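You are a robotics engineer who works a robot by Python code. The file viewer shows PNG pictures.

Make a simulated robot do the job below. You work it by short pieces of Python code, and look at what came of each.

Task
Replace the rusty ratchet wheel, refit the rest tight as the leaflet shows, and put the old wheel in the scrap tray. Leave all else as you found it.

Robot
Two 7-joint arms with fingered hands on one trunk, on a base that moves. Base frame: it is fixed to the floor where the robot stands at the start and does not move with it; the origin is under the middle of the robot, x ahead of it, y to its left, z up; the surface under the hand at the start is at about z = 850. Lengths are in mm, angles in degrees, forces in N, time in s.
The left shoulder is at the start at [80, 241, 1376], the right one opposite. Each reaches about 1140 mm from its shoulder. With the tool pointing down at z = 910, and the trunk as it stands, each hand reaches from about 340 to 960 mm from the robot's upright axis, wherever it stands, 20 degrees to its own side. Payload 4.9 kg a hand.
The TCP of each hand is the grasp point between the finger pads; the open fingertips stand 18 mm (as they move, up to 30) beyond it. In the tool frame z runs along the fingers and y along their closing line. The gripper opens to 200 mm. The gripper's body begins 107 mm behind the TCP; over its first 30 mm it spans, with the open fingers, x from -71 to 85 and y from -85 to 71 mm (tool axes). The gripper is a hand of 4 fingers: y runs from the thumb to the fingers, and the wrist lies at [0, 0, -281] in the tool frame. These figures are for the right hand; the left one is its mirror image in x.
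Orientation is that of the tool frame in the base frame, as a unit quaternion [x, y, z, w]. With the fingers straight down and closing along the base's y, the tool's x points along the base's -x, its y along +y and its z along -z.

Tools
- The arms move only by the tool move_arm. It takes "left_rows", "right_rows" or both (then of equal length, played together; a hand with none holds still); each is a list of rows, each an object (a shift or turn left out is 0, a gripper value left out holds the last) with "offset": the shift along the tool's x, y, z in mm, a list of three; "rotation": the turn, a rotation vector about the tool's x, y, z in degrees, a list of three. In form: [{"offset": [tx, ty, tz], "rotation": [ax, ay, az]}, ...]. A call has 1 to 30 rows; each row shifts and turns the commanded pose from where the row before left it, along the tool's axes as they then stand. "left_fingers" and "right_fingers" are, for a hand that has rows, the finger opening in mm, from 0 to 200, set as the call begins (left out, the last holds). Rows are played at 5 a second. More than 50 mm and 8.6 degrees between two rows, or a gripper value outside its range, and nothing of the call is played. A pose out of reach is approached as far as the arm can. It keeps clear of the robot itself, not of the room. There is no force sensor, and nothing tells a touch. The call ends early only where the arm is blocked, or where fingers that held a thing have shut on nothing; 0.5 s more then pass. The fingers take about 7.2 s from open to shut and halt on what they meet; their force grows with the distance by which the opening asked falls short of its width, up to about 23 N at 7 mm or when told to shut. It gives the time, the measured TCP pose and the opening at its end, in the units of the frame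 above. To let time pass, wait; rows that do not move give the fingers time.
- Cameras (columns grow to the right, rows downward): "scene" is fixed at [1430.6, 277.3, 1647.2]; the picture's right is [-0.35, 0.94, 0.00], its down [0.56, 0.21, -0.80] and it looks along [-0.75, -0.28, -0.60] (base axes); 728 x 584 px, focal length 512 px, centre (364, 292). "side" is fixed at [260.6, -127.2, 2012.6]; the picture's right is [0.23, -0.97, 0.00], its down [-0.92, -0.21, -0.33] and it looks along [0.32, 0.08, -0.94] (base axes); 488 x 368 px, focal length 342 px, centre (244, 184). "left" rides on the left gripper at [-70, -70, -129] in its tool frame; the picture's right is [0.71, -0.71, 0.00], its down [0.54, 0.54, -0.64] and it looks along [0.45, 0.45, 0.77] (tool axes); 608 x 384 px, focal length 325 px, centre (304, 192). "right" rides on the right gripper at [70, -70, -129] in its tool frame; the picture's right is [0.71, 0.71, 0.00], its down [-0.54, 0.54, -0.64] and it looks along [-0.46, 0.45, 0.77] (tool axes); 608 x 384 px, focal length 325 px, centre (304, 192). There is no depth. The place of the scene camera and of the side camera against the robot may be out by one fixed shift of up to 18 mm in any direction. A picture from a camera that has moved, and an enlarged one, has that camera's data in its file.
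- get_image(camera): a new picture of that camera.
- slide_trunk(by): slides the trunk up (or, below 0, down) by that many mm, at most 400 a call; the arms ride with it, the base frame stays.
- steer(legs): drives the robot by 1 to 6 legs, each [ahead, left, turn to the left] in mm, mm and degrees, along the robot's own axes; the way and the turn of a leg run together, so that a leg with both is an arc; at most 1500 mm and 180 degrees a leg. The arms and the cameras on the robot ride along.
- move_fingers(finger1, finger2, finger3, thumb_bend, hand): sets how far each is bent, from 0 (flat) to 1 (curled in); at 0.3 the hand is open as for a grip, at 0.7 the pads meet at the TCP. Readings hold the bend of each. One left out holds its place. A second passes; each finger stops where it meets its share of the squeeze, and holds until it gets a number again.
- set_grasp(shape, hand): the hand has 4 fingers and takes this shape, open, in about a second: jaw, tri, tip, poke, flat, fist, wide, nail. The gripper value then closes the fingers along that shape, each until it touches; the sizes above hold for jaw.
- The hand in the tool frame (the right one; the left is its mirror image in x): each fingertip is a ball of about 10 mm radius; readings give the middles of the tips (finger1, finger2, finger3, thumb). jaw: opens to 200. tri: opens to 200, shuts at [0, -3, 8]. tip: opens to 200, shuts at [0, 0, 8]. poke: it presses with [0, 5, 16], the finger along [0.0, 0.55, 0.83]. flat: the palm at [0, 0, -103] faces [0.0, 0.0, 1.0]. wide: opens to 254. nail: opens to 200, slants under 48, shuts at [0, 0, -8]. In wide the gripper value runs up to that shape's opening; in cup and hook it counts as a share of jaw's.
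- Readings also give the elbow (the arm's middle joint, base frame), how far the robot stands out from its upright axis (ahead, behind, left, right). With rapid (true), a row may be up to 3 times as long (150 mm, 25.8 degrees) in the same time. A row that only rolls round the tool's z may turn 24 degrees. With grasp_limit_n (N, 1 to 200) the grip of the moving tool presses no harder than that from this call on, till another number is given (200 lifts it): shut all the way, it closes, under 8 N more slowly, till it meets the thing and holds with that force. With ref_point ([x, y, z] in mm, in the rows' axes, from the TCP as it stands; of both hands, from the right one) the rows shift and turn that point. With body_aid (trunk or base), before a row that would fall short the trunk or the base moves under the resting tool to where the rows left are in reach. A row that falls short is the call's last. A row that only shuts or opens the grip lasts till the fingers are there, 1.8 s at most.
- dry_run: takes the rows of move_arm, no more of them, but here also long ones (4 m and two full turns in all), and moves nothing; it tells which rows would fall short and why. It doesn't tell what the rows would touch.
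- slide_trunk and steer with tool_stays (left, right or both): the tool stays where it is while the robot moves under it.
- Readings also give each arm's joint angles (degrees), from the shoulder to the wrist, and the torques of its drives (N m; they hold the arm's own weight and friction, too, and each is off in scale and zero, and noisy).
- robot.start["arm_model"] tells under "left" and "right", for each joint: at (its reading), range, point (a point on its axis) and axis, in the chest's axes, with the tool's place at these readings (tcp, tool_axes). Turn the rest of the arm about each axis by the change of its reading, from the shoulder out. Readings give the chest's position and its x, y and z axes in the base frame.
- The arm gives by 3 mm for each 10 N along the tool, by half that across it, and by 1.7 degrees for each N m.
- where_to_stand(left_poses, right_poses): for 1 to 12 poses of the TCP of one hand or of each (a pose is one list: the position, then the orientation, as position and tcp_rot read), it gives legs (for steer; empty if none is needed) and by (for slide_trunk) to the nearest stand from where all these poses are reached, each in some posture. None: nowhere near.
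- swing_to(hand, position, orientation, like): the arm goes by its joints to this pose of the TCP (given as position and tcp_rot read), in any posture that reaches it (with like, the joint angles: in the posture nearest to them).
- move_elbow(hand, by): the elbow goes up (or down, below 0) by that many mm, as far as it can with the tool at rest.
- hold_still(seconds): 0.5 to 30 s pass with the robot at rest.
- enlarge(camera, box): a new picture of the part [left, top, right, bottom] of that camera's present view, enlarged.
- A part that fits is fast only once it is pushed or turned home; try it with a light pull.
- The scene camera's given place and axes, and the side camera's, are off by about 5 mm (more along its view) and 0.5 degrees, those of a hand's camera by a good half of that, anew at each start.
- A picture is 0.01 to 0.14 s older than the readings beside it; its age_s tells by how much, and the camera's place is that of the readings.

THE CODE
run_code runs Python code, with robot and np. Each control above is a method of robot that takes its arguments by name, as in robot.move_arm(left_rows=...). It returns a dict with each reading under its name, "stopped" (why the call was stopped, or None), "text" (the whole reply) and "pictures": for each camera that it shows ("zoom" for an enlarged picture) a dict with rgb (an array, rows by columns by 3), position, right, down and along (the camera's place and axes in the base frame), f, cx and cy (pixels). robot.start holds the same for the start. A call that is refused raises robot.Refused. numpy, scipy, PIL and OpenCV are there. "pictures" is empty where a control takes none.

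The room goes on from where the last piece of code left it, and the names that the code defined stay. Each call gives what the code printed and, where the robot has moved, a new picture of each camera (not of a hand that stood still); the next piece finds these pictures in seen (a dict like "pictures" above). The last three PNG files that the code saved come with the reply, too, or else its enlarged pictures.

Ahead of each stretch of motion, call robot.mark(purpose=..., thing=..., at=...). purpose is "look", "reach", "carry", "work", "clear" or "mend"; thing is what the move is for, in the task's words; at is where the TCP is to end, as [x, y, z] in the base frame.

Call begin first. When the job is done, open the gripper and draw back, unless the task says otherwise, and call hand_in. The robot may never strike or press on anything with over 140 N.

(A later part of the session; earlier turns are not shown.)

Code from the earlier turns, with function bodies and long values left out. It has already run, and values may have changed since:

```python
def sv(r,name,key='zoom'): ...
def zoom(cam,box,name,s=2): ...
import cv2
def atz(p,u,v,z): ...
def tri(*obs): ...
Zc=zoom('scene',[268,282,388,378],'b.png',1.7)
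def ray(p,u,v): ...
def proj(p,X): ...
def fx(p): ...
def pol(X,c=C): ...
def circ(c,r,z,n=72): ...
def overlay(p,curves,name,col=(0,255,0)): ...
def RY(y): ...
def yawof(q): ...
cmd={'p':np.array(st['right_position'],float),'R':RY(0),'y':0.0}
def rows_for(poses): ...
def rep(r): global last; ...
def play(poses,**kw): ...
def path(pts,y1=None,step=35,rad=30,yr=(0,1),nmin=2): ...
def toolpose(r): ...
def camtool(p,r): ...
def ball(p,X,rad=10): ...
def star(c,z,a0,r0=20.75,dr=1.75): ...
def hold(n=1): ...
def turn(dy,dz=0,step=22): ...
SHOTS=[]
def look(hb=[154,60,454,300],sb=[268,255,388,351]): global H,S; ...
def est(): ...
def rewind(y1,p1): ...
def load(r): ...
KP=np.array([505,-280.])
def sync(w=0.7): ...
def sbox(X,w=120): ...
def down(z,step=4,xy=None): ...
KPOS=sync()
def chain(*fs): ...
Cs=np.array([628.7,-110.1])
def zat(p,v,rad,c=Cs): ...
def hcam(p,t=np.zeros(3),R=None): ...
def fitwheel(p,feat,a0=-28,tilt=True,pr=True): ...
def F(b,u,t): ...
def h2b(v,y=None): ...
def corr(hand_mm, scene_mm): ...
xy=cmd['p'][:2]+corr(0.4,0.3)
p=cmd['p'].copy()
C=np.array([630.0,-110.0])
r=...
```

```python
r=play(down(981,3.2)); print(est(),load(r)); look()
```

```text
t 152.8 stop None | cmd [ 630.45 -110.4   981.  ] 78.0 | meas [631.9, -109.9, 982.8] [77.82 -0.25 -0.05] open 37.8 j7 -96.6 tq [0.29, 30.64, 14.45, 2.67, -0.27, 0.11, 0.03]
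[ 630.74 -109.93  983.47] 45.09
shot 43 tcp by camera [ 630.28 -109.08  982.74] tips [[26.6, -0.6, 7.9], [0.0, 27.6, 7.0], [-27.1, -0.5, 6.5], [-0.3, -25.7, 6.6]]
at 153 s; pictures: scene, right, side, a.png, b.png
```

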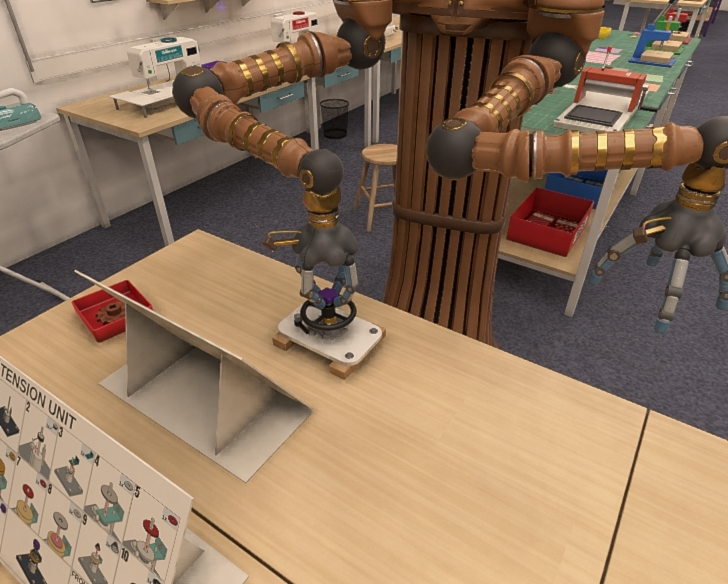

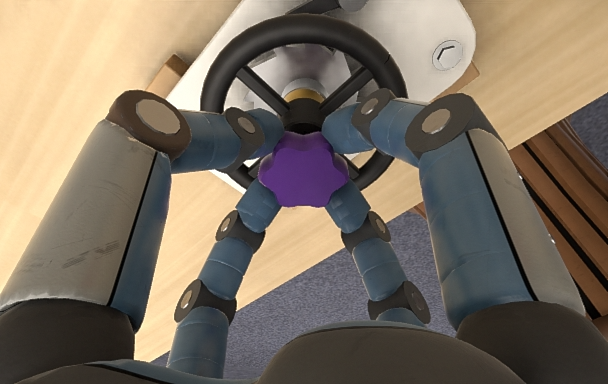

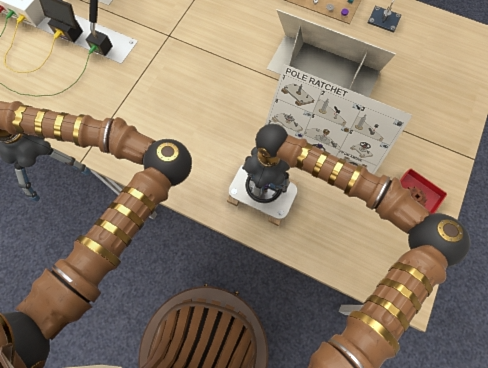

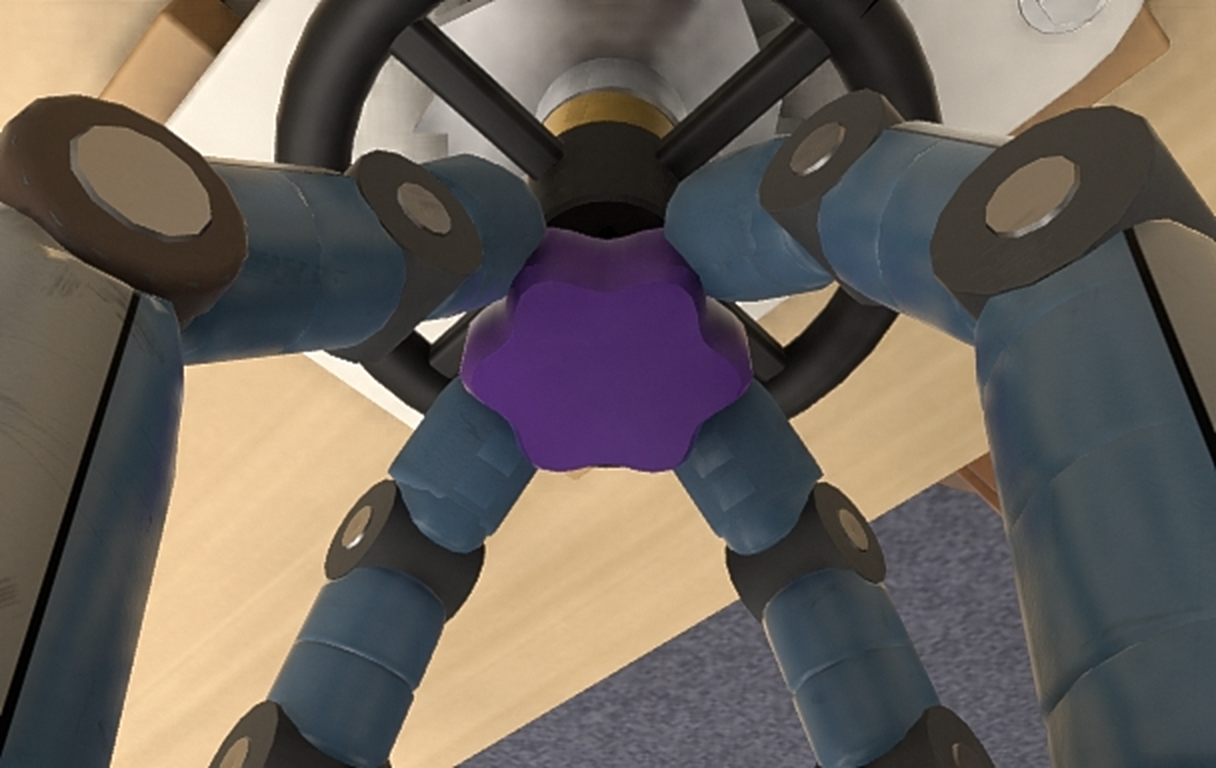

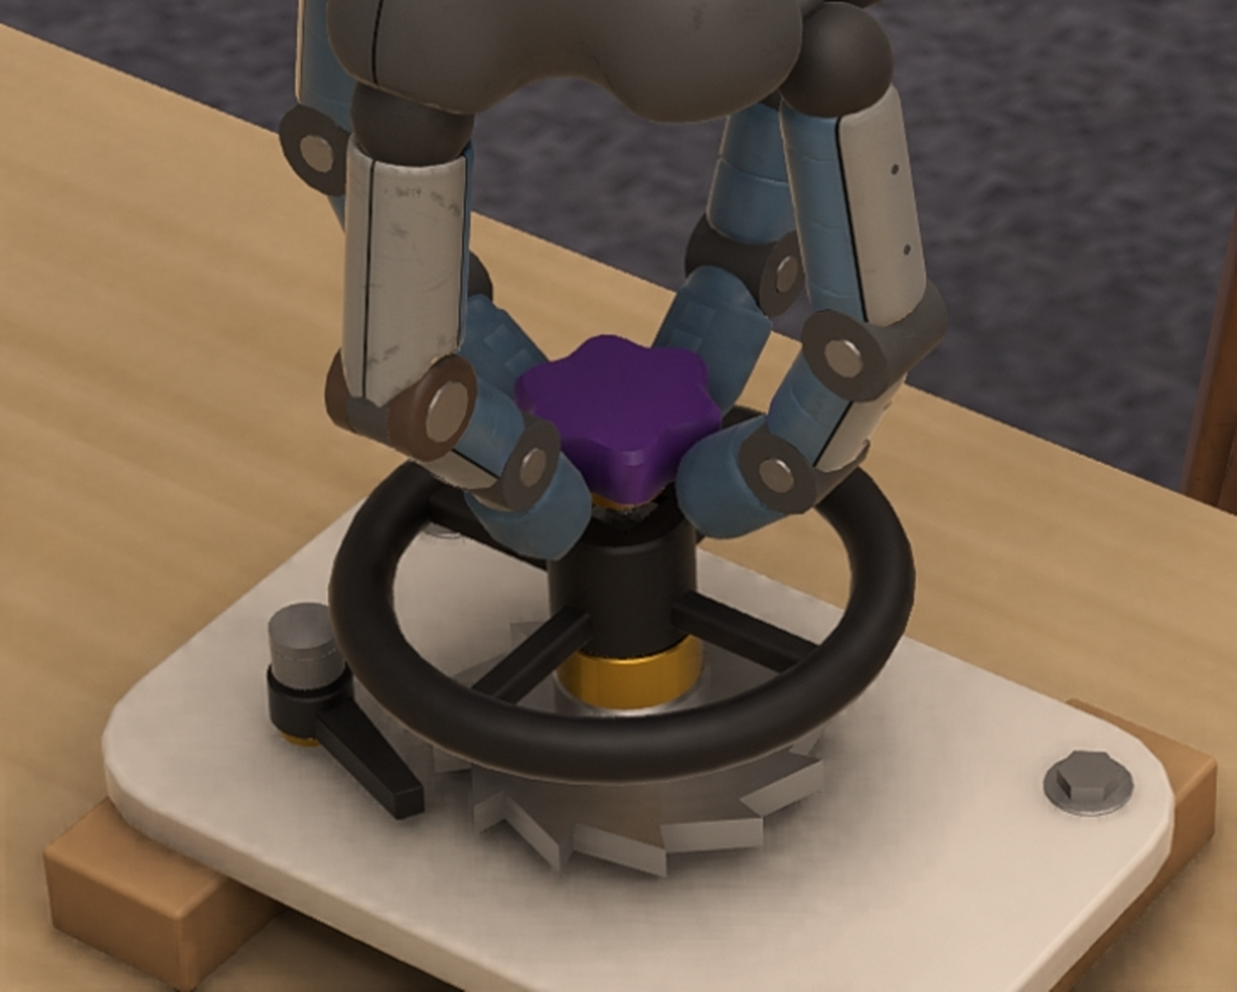

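```python
def knobfit(p):
    rgb=p['rgb'].astype(float); m=(rgb[...,2]>1.6*rgb[...,1])&(rgb[...,0]>1.3*rgb[...,1])&(rgb[...,2]>45)
    n,lab,stt,cen=cv2.connectedComponentsWithStats(m.astype(np.uint8)); q=fx(p); q['s']=1
    c=proj(q,[*Cs,975]); k=1+np.argmax([stt[i,4]*(np.linalg.norm(cen[i]-c)<70) for i in range(1,n)]); m=lab==k
    cols=np.where(m.any(0))[0]; top=m[:,cols].argmax(0).astype(float); best=[]
    for a in np.arange(0,60,1.0):
        uv=proj(q,star(Cs,978,a,20.2,1.75)); uv=np.c_[np.interp(np.linspace(0,144,1500),np.arange(145),uv[:,0]),np.interp(np.linspace(0,144,1500),np.arange(145),uv[:,1])]
        mt=np.full(m.shape[1],1e4); np.minimum.at(mt,uv[:,0].astype(int),uv[:,1]); d=top-mt[cols]
        for o in np.arange(-30,6,0.25): best.append((np.minimum((d-o)**2,4).sum(),a,o))
    e,a,o=min(best); k=proj(q,[*Cs,978])[1]-proj(q,[*Cs,979])[1]
    return round(978-o/k,2),a
print('start',knobfit(Zc),[ (i,knobfit(SHOTS[i]['S'])) for i in (0,1,2,3,4,5,6,7,8,43)])
robot.mark(purpose='work',thing='knob',at=[*C,978])
r=play(turn(-258,-1.2,20)); print(est(),load(r)); look(); print(knobfit(S))
```

```text
start (np.float64(977.56), np.float64(17.0)) [(0, (np.float64(978.88), np.float64(14.0))), (1, (np.float64(978.66), np.float64(16.0))), (2, (np.float64(979.77), np.float64(37.0))), (3, (np.float64(979.88), np.float64(39.0))), (4, (np.float64(980.98), np.float64(0.0))), (5, (np.float64(980.98), np.float64(2.0))), (6, (np.float64(982.09), np.float64(21.0))), (7, (np.float64(982.09), np.float64(22.0))), (8, (np.float64(988.83), np.float64(44.0))), (43, (np.float64(982.64), np.float64(32.0)))]
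t 155.9 stop None | cmd [ 630.45 -110.4   979.8 ] -180.0 | meas [631.0, -109.4, 982.6] [180.     0.11  -0.34] open 37.9 j7 154.6 tq [1.85, 29.69, 12.58, 5.24, -1.64, 0.2, -0.05]
[ 630.48 -109.32  982.22] 42.27
shot 44 tcp by camera [ 628.96 -108.72  980.44] tips [[27.0, 1.4, 6.7], [0.0, 27.6, 7.0], [-27.1, -0.5, 6.5], [-0.3, -25.7, 6.6]]
(np.float64(981.65), np.float64(15.0))
at 156 s; pictures: scene, right, side, a.png, b.png
```

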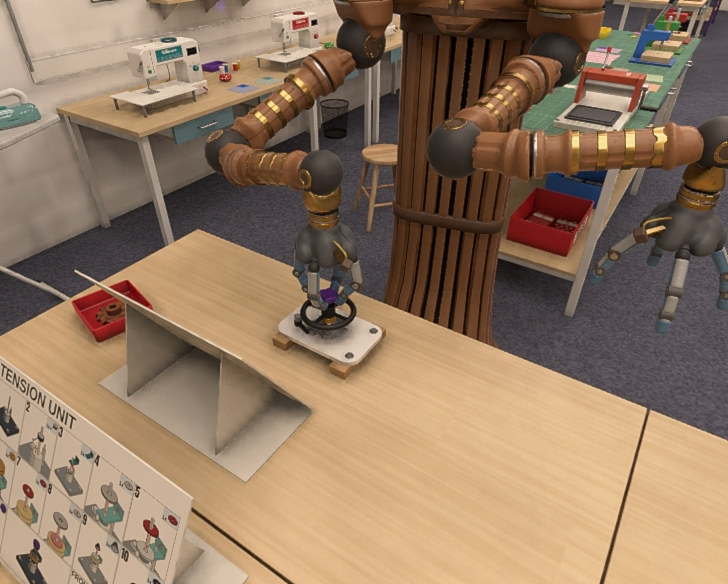

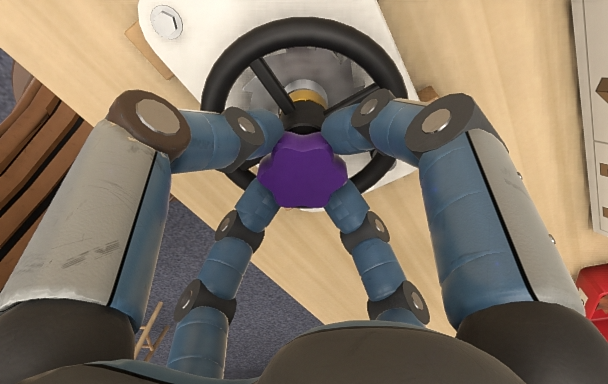

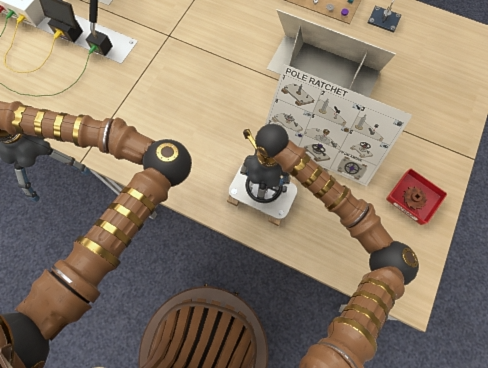

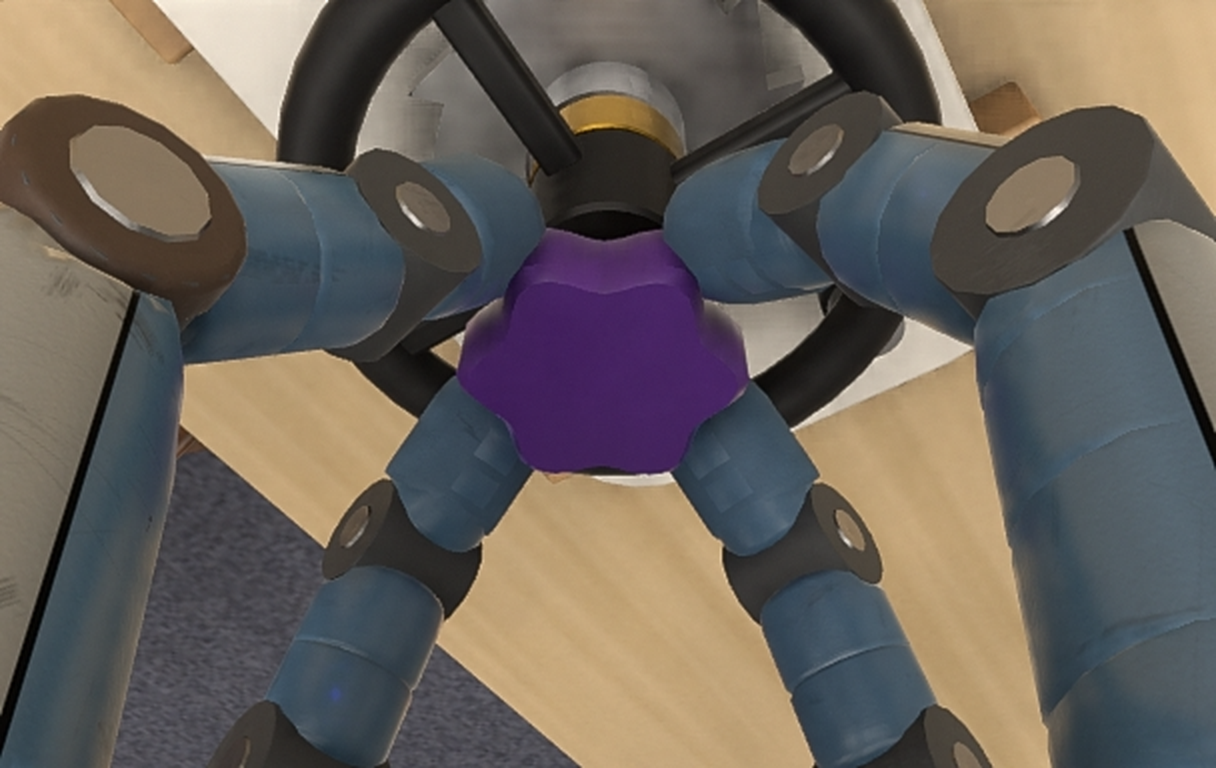

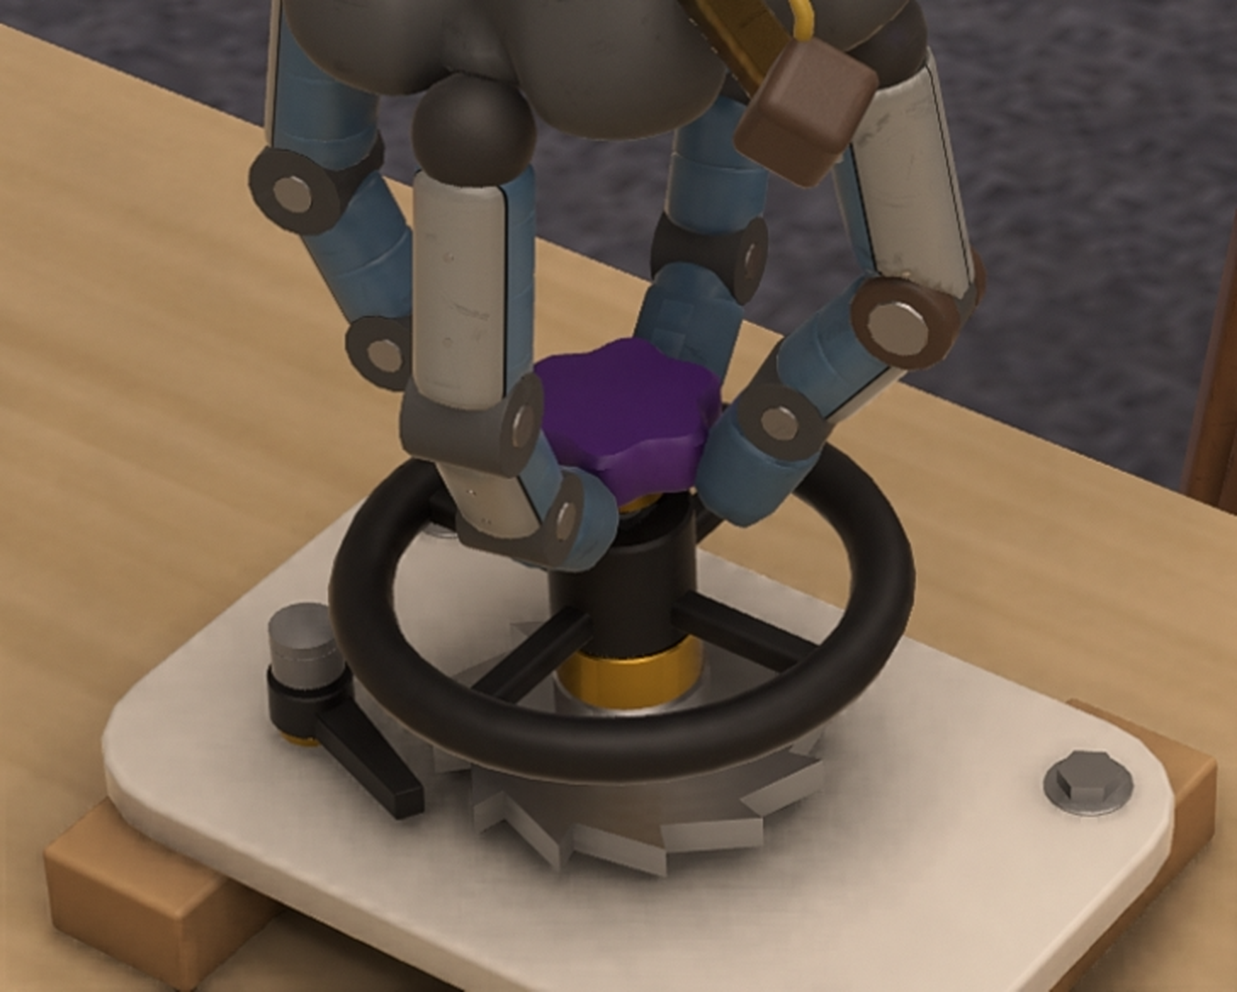

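```python
C=np.array([630.3,-109.8]); zk=981.8; done=258
for k in range(3):
    rewind(140,[*C,zk+0.5])
    play(hold(),right_fingers=25)
    r=play(turn(-320,-2.4,23)); done+=320; zk-=1.1
    look(); h=knobfit(S); print('done',done,'load',load(r),'knob',h)
    if r['stopped'] or abs(h[0]-(982.6-done/288))>0.5: break
```

```text
t 157.8 stop None | cmd [ 630.45 -110.4   979.8 ] -180.0 | meas [630.8, -109.8, 980.5] [179.89   0.11  -0.  ] open 56.8 j7 154.7 tq [2.02, 30.56, 14.69, 7.6, -0.38, -0.42, -0.1]
est [ 630.11 -109.83  980.18]
t 161.4 stop None | cmd [ 630.3 -109.8  982.3] 140.0 | meas [630.8, -109.5, 981.7] [140.12   0.15   0.07] open 56.8 j7 -158.2 tq [1.66, 32.49, 16.09, 2.14, -0.28, -0.48, -0.02]
est [ 630.2  -109.79  981.55]
t 163.2 stop None | cmd [ 630.3 -109.8  982.3] 140.0 | meas [630.5, -109.5, 980.6] [139.76  -0.11   0.04] open 41.9 j7 -157.8 tq [0.74, 35.92, 20.09, 2.95, -0.25, -0.26, 0.0]
t 166.7 stop None | cmd [ 630.3 -109.8  979.9] -180.0 | meas [631.3, -110.7, 978.6] [179.43  -0.23   0.  ] open 41.9 j7 155.5 tq [-0.66, 33.65, 17.83, 8.48, -0.98, 0.33, -0.03]
shot 45 tcp by camera [ 629.99 -109.89  978.68] tips [[27.6, -1.4, 7.6], [0.0, 26.6, 7.7], [-28.2, 0.2, 6.8], [0.1, -28.4, 6.0]]
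done 578 load 51.48 knob (np.float64(980.54), np.float64(54.0))
t 168.6 stop None | cmd [ 630.3 -109.8  979.9] -180.0 | meas [630.4, -109.5, 977.9] [179.77  -0.34   0.23] open 54.7 j7 155.0 tq [1.62, 31.04, 15.2, 7.99, -0.34, -0.45, -0.04]
est [ 630.03 -110.37  977.85]
t 172.2 stop None | cmd [ 630.3 -109.8  981.2] 140.0 | meas [630.6, -108.2, 980.4] [140.01   0.05   0.47] open 54.7 j7 -158.4 tq [1.8, 33.34, 16.7, 2.23, -0.19, -0.53, -0.05]
est [ 630.07 -108.92  981.11]
t 174.0 stop None | cmd [ 630.3 -109.8  981.2] 140.0 | meas [631.1, -108.9, 980.2] [139.65   0.05   0.47] open 40.6 j7 -157.9 tq [1.37, 37.18, 20.82, 3.22, -0.27, -0.65, -0.1]
t 177.5 stop None | cmd [ 630.3 -109.8  978.8] -180.0 | meas [629.6, -108.7, 978.5] [179.54  -0.23   0.12] open 40.6 j7 155.7 tq [2.11, 33.62, 17.78, 8.2, -0.94, -0.75, -0.06]
shot 46 tcp by camera [ 628.83 -110.19  977.52] tips [[27.4, -0.8, 7.1], [0.0, 28.1, 7.6], [-27.5, -1.0, 7.8], [-0.2, -27.0, 7.3]]
done 898 load 51.4 knob (np.float64(979.55), np.float64(34.0))
t 179.7 stop None | cmd [ 630.3 -109.8  978.8] -180.0 | meas [629.8, -109.2, 978.3] [179.77  -0.11   0.23] open 55.1 j7 155.4 tq [1.44, 30.87, 14.78, 7.86, -0.28, -0.45, -0.05]
est [ 630.38 -110.02  978.61]
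t 183.3 stop None | cmd [ 630.3 -109.8  980.1] 140.0 | meas [631.1, -109.5, 978.9] [140.23   0.04   0.11] open 55.1 j7 -158.3 tq [1.82, 32.98, 16.57, 2.19, -0.39, -0.45, 0.01]
est [ 630.64 -109.89  979.34]
t 184.9 stop None | cmd [ 630.3 -109.8  980.1] 140.0 | meas [632.5, -108.4, 978.9] [139.87   0.08   0.22] open 35.7 j7 -158.0 tq [3.6, 36.54, 19.5, 1.16, -0.77, -1.38, -0.09]
t 188.4 stop None | cmd [ 630.3 -109.8  977.7] -180.0 | meas [630.7, -109.6, 978.2] [179.31  -0.11   0.  ] open 35.4 j7 156.1 tq [3.16, 34.42, 17.23, 8.29, -1.16, -0.73, -0.03]
shot 47 tcp by camera [ 629.21 -108.75  977.04] tips [[26.4, 0.4, 6.9], [-1.7, 28.4, 8.1], [-26.7, -0.1, 8.1], [-0.4, -25.8, 7.6]]
done 1218 load 51.650000000000006 knob (np.float64(978.44), np.float64(13.0))
at 188 s; pictures: scene, right, side, a.png, b.png
```

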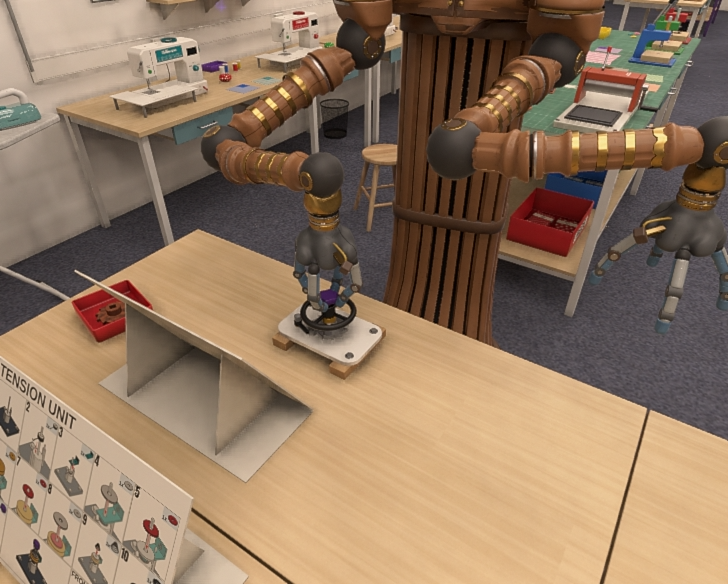

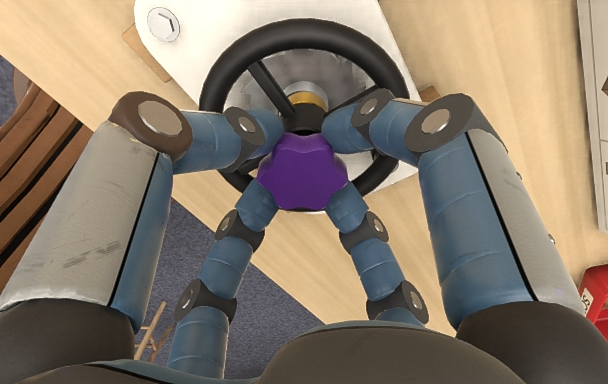

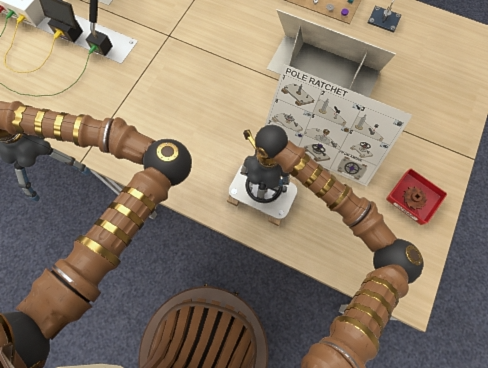

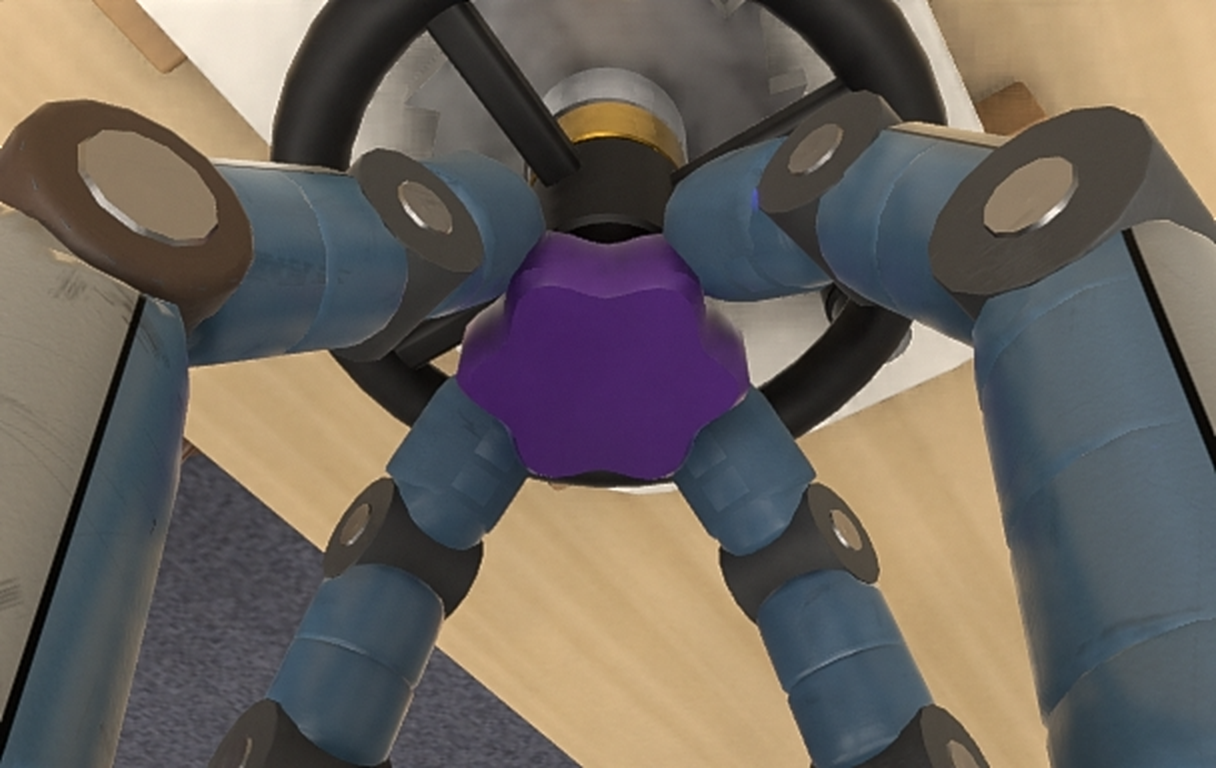

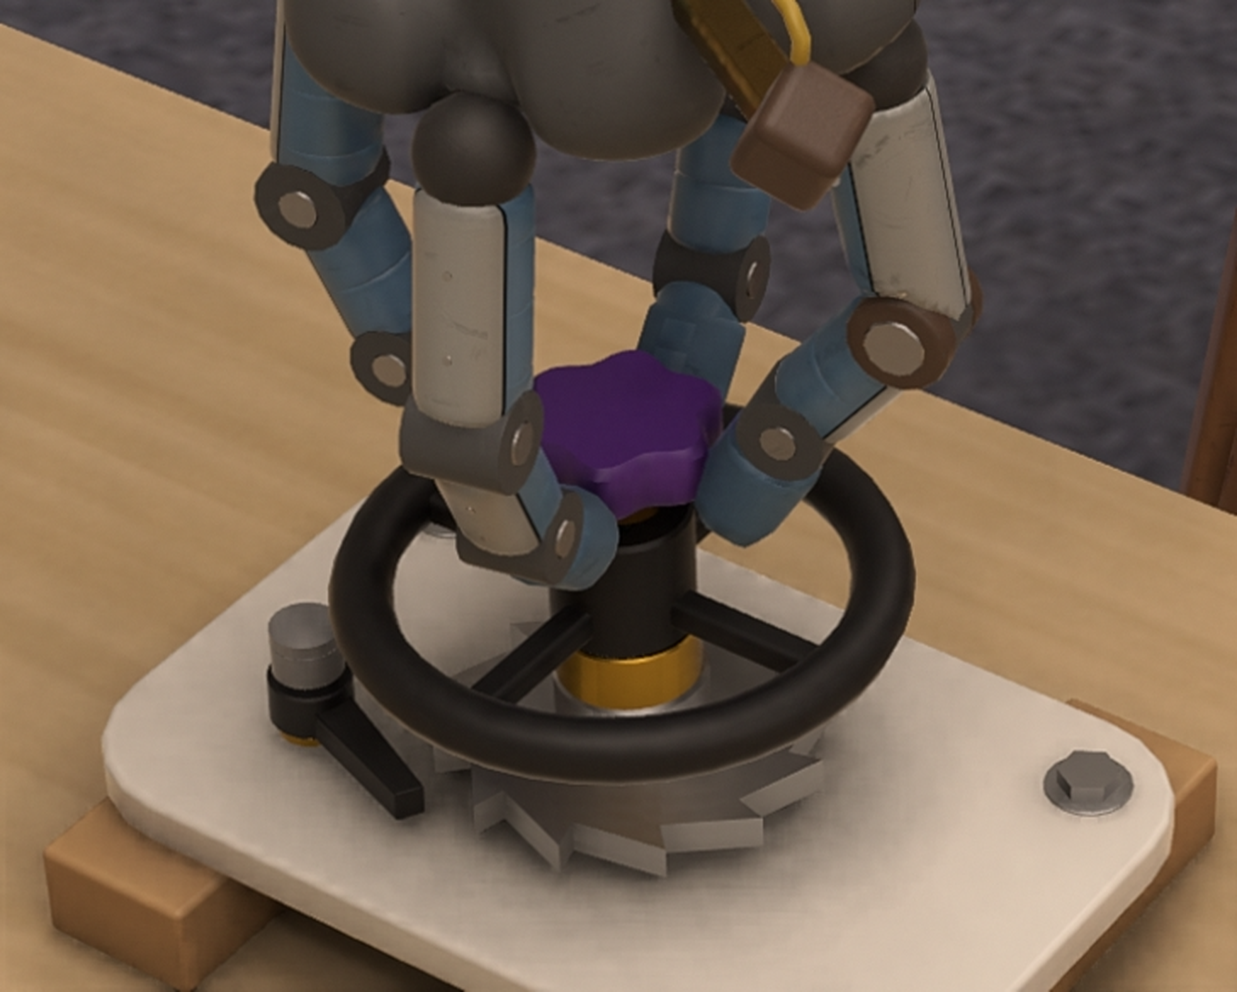

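```python
rewind(120,[*C,979.6])
play(hold(),right_fingers=25)
r=play(turn(-200,-2.4,22.5)); look(); print(knobfit(S))
for k in range(8):
    if abs(r['right_joint torques'][6])>0.35 or r['stopped']: break
    r=play(turn(-12,-0.04,6)); look(); print(cmd['y'],'knob',knobfit(S),'expected',(13+cmd['y'])%60)
```

```text
t 190.4 stop None | cmd [ 630.3 -109.8  977.7] -180.0 | meas [630.8, -109.8, 978.0] [179.77  -0.11   0.  ] open 56.5 j7 155.8 tq [0.73, 31.2, 15.12, 7.43, -0.35, -0.4, -0.05]
est [ 630.83 -109.86  977.72]
t 193.7 stop None | cmd [ 630.3 -109.8  979.6] 120.0 | meas [630.4, -109.4, 979.9] [120.     0.16   0.04] open 56.3 j7 -138.2 tq [1.3, 33.39, 16.93, 2.29, -0.48, -0.42, -0.02]
est [ 629.97 -109.87  980.23]
t 195.0 stop None | cmd [ 630.3 -109.8  979.6] 120.0 | meas [630.8, -110.2, 978.9] [119.9    0.11   0.2 ] open 41.6 j7 -138.1 tq [0.19, 34.98, 19.24, 1.9, -0.65, -0.08, -0.02]
t 197.4 stop None | cmd [ 630.3 -109.8  977.2] -80.0 | meas [630.7, -109.8, 976.1] [-80.51   0.26  -0.22] open 41.9 j7 59.4 tq [0.5, 31.57, 15.22, 6.02, 0.3, 0.06, 0.05]
shot 48 tcp by camera [ 629.59 -109.99  974.31] tips [[27.7, -1.8, 6.8], [1.0, 27.0, 6.3], [-27.2, 0.0, 6.2], [0.1, -26.7, 6.0]]
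(np.float64(977.89), np.float64(55.0))
t 198.1 stop None | cmd [ 630.3  -109.8   977.16] -92.0 | meas [630.6, -110.0, 976.2] [-91.94  -0.16  -0.16] open 42.0 j7 70.9 tq [-1.87, 30.96, 17.56, 7.14, 0.48, 0.63, 0.31]
shot 49 tcp by camera [ 630.21 -110.09  975.41] tips [[27.8, -1.6, 7.1], [0.7, 26.8, 6.4], [-27.2, 0.0, 6.2], [0.1, -26.7, 6.0]]
-92.0 knob (np.float64(977.78), np.float64(46.0)) expected 41.0
t 198.8 stop None | cmd [ 630.3  -109.8   977.12] -104.0 | meas [630.5, -110.0, 976.1] [-103.65   -0.02   -0.16] open 42.7 j7 82.0 tq [-1.25, 30.57, 16.98, 6.97, 0.3, 0.96, 0.44]
shot 50 tcp by camera [ 629.15 -111.    975.33] tips [[27.8, -1.6, 7.1], [0.7, 26.8, 6.4], [-27.0, 0.3, 6.3], [0.1, -26.7, 6.0]]
-104.0 knob (np.float64(977.78), np.float64(35.0)) expected 29.0
at 199 s; pictures: scene, right, side, a.png, b.png
```

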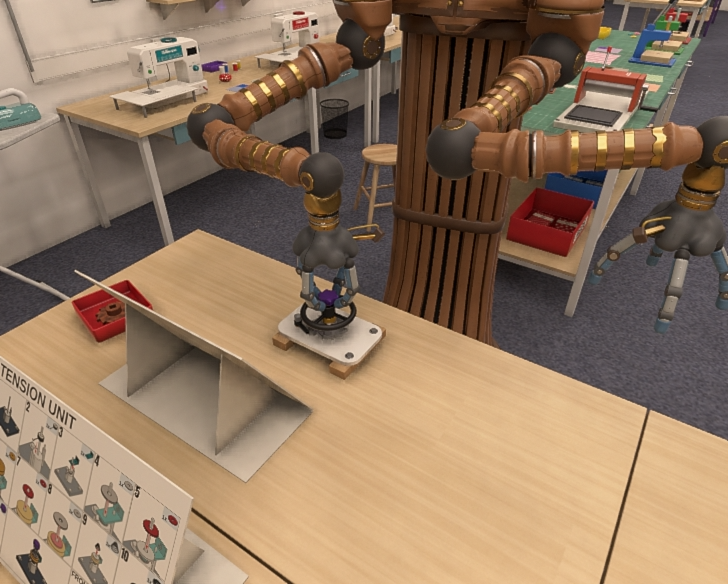

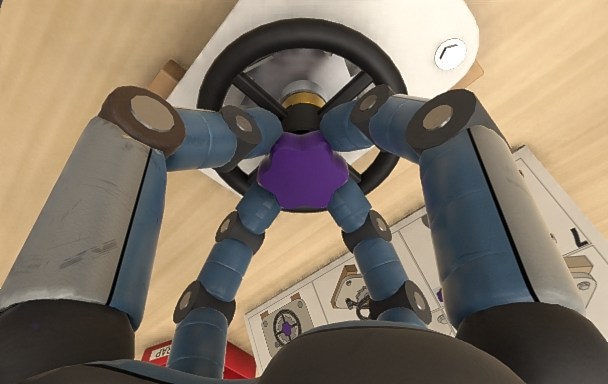

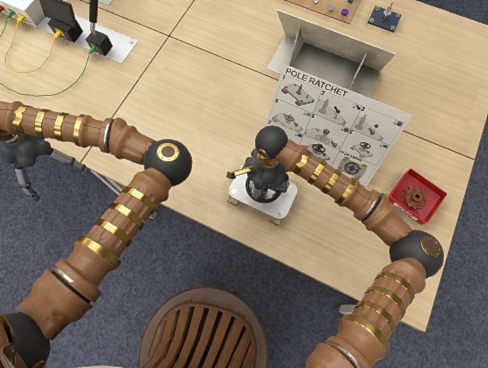

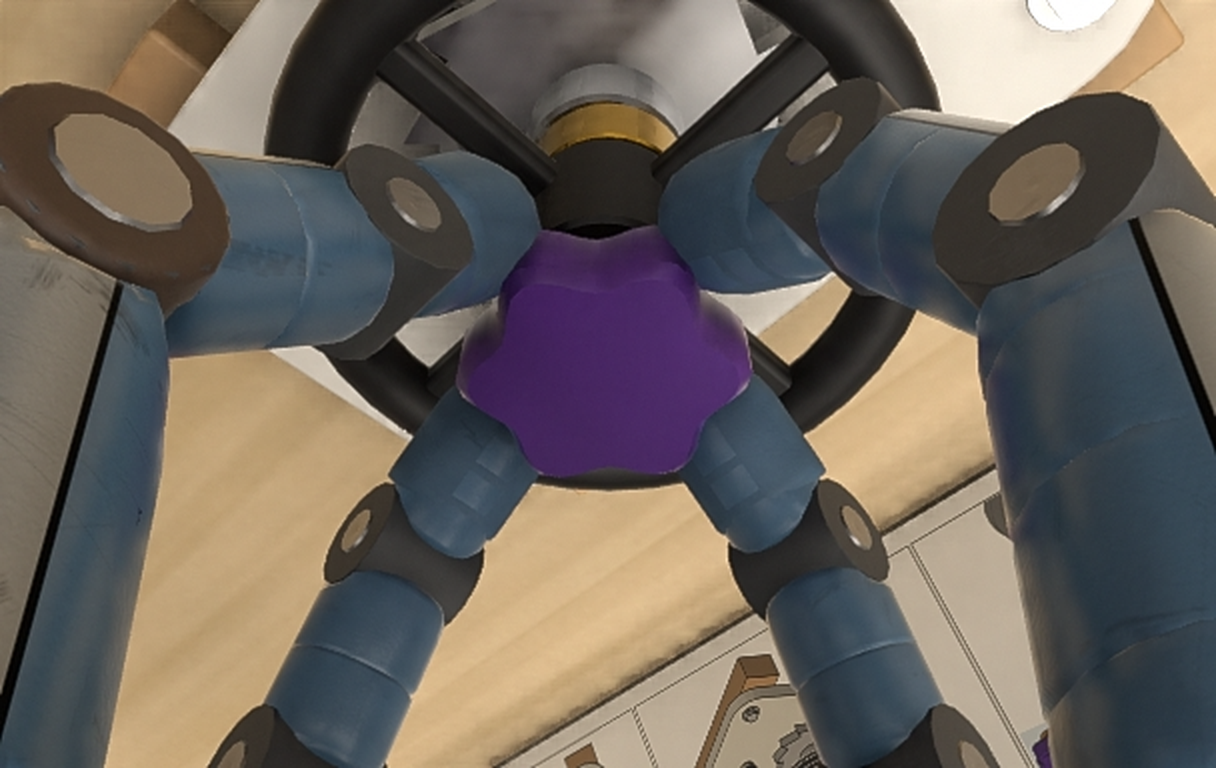

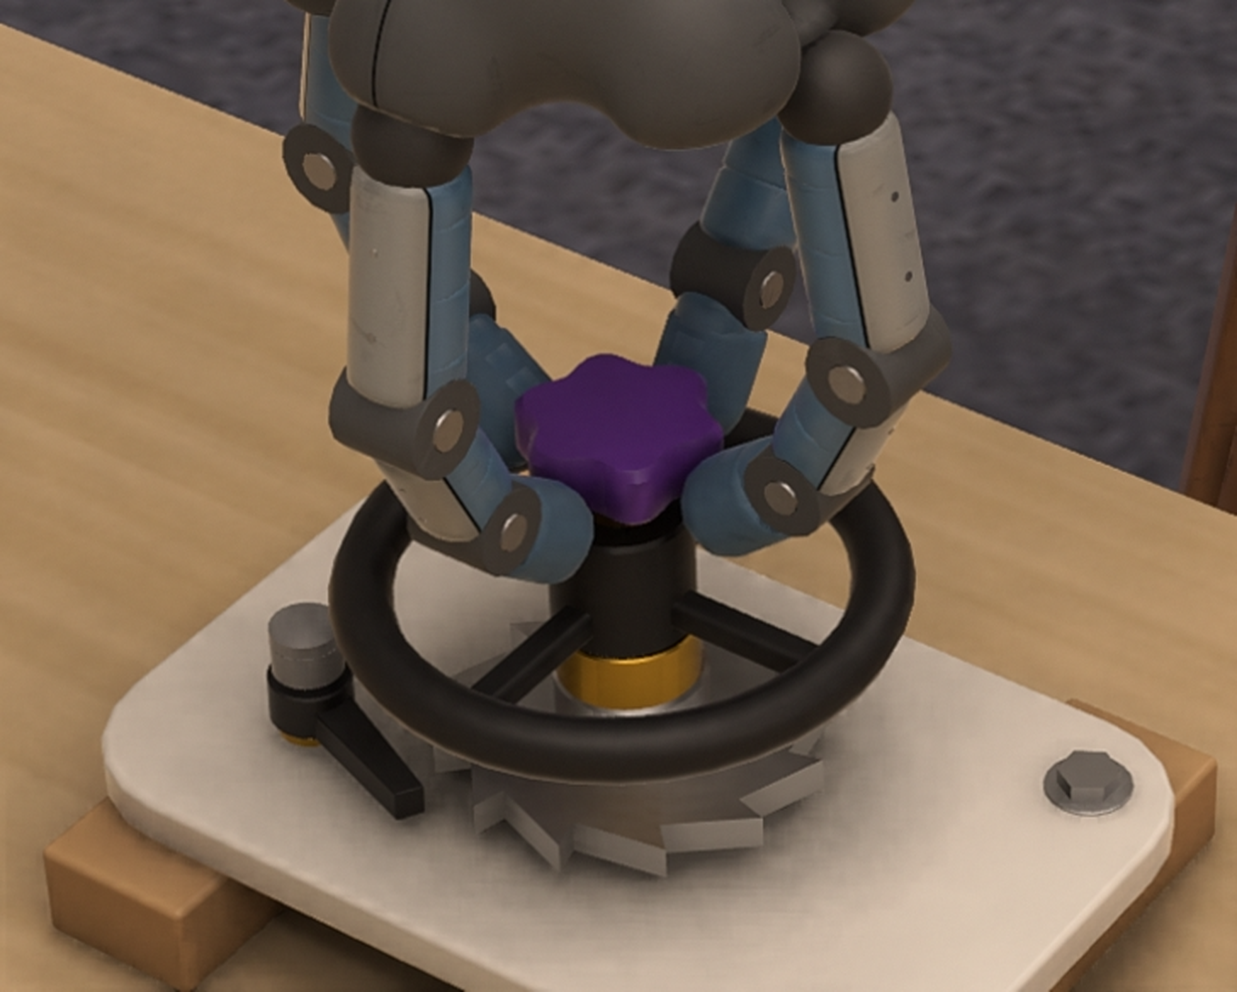

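```python
a0=35
for k in range(5):
    r=play(turn(-8,0,4)); look(); h,a=knobfit(S); da=(a0-a+30)%60-30; a0=a
    print(cmd['y'],'knob',h,a,'turned',da,'tq',r['right_joint torques'][6])
    if abs(r['right_joint torques'][6])>0.85 or da<3 or r['stopped']: break
```

```text
t 199.6 stop None | cmd [ 630.3  -109.8   977.12] -112.0 | meas [630.4, -110.0, 976.0] [-111.6    -0.06   -0.32] open 43.4 j7 89.8 tq [-1.59, 31.29, 17.71, 6.4, 0.04, 1.06, 0.59]
shot 51 tcp by camera [ 630.39 -110.82  975.79] tips [[26.7, -3.1, 5.6], [3.3, 26.9, 6.4], [-26.8, 2.4, 6.3], [0.1, -26.7, 6.0]]
-112.0 knob 977.56 30.0 turned 5.0 tq 0.59
t 200.5 stop None | cmd [ 630.3  -109.8   977.12] -120.0 | meas [629.5, -109.3, 976.9] [-118.82   -0.1    -0.06] open 43.4 j7 96.8 tq [1.44, 31.71, 16.48, 5.63, -0.09, 0.7, 0.98]
shot 52 tcp by camera [ 628.76 -110.6   974.35] tips [[27.0, -4.3, 6.3], [4.6, 27.4, 6.0], [-27.5, 3.7, 6.4], [0.1, -26.7, 6.0]]
-120.0 knob 977.56 30.0 turned 0.0 tq 0.98
at 200 s; pictures: scene, right, side, a.png, b.png
```

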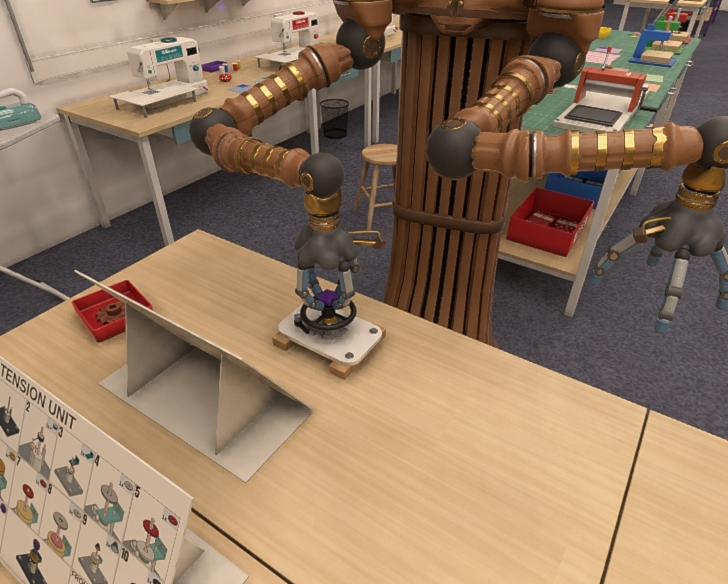

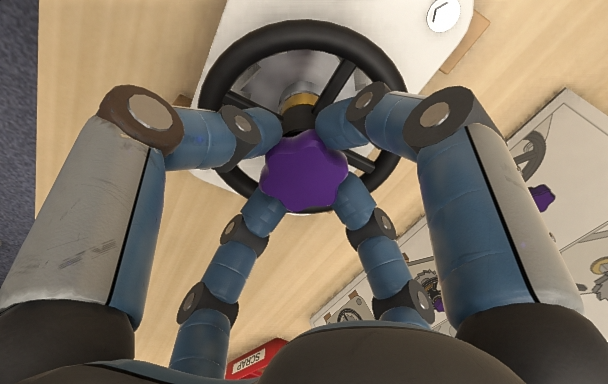

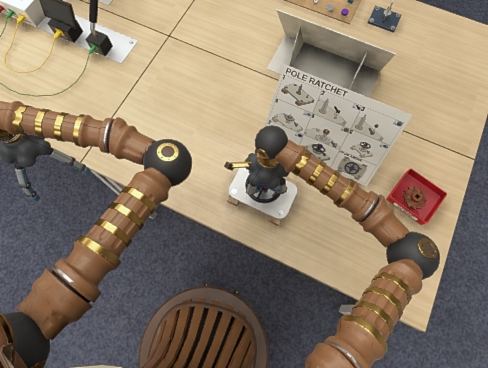

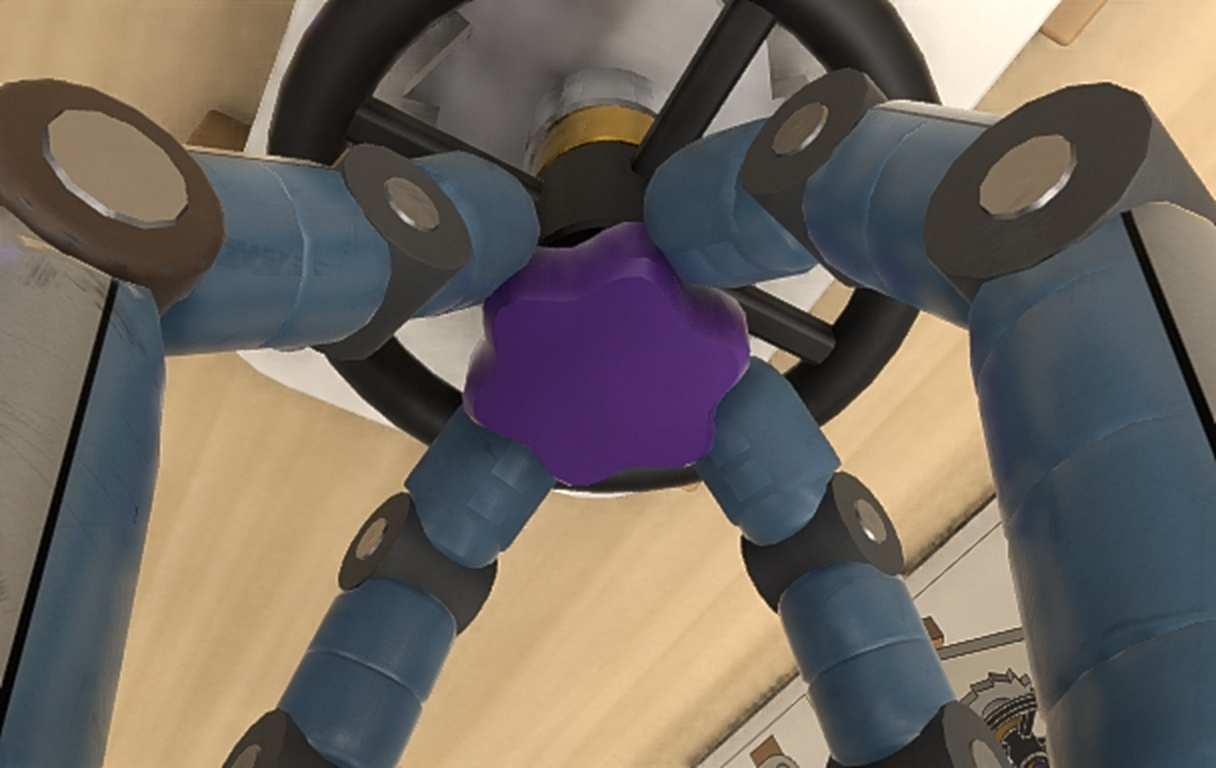

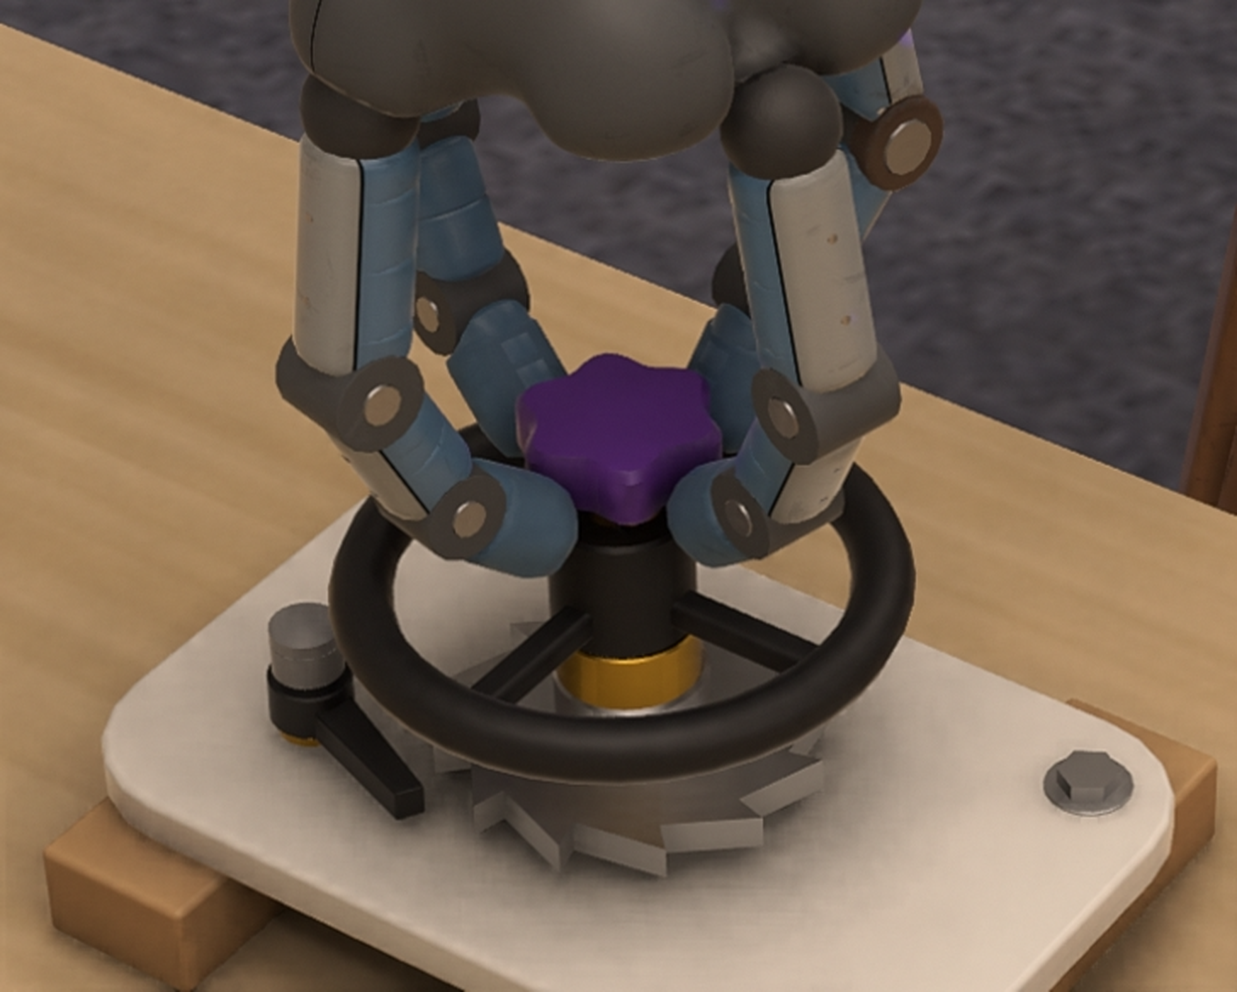

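```python
robot.mark(purpose='clear',thing='knob',at=[570,-290,1080])
play(hold(),right_fingers=62); sync(); p=cmd['p'].copy()
r=play(path([[p[0],p[1],1075],[570,-290,1080]],step=38,rad=50),right_fingers=110)
E1=zoom('scene',[268,282,388,378],'a.png',1.7); print(knobfit(E1),knobfit(Zc))
E2=zoom('side',[222,160,302,220],'b.png',2.5)
E3=zoom('scene',[55,255,175,351],'c.png',1.5)
```

```text
t 202.0 stop None | cmd [ 630.3  -109.8   977.12] -120.0 | meas [630.4, -109.1, 976.2] [-120.1     0.16   -0.04] open 62.7 j7 98.1 tq [1.41, 31.47, 15.67, 6.38, -0.11, -0.61, -0.02]
est [ 630.54 -109.35  976.78]
t 204.4 stop None | cmd [ 570. -290. 1080.] -120.0 | meas [569.1, -290.4, 1079.0] [-120.1     0.16   -0.04] open 110.1 j7 88.7 tq [0.9, 30.78, 15.37, 2.12, -0.08, -0.73, 0.06]
(np.float64(977.56), np.float64(31.0)) (np.float64(977.56), np.float64(17.0))
at 204 s; pictures: scene, right, side, a.png, b.png, c.png
```

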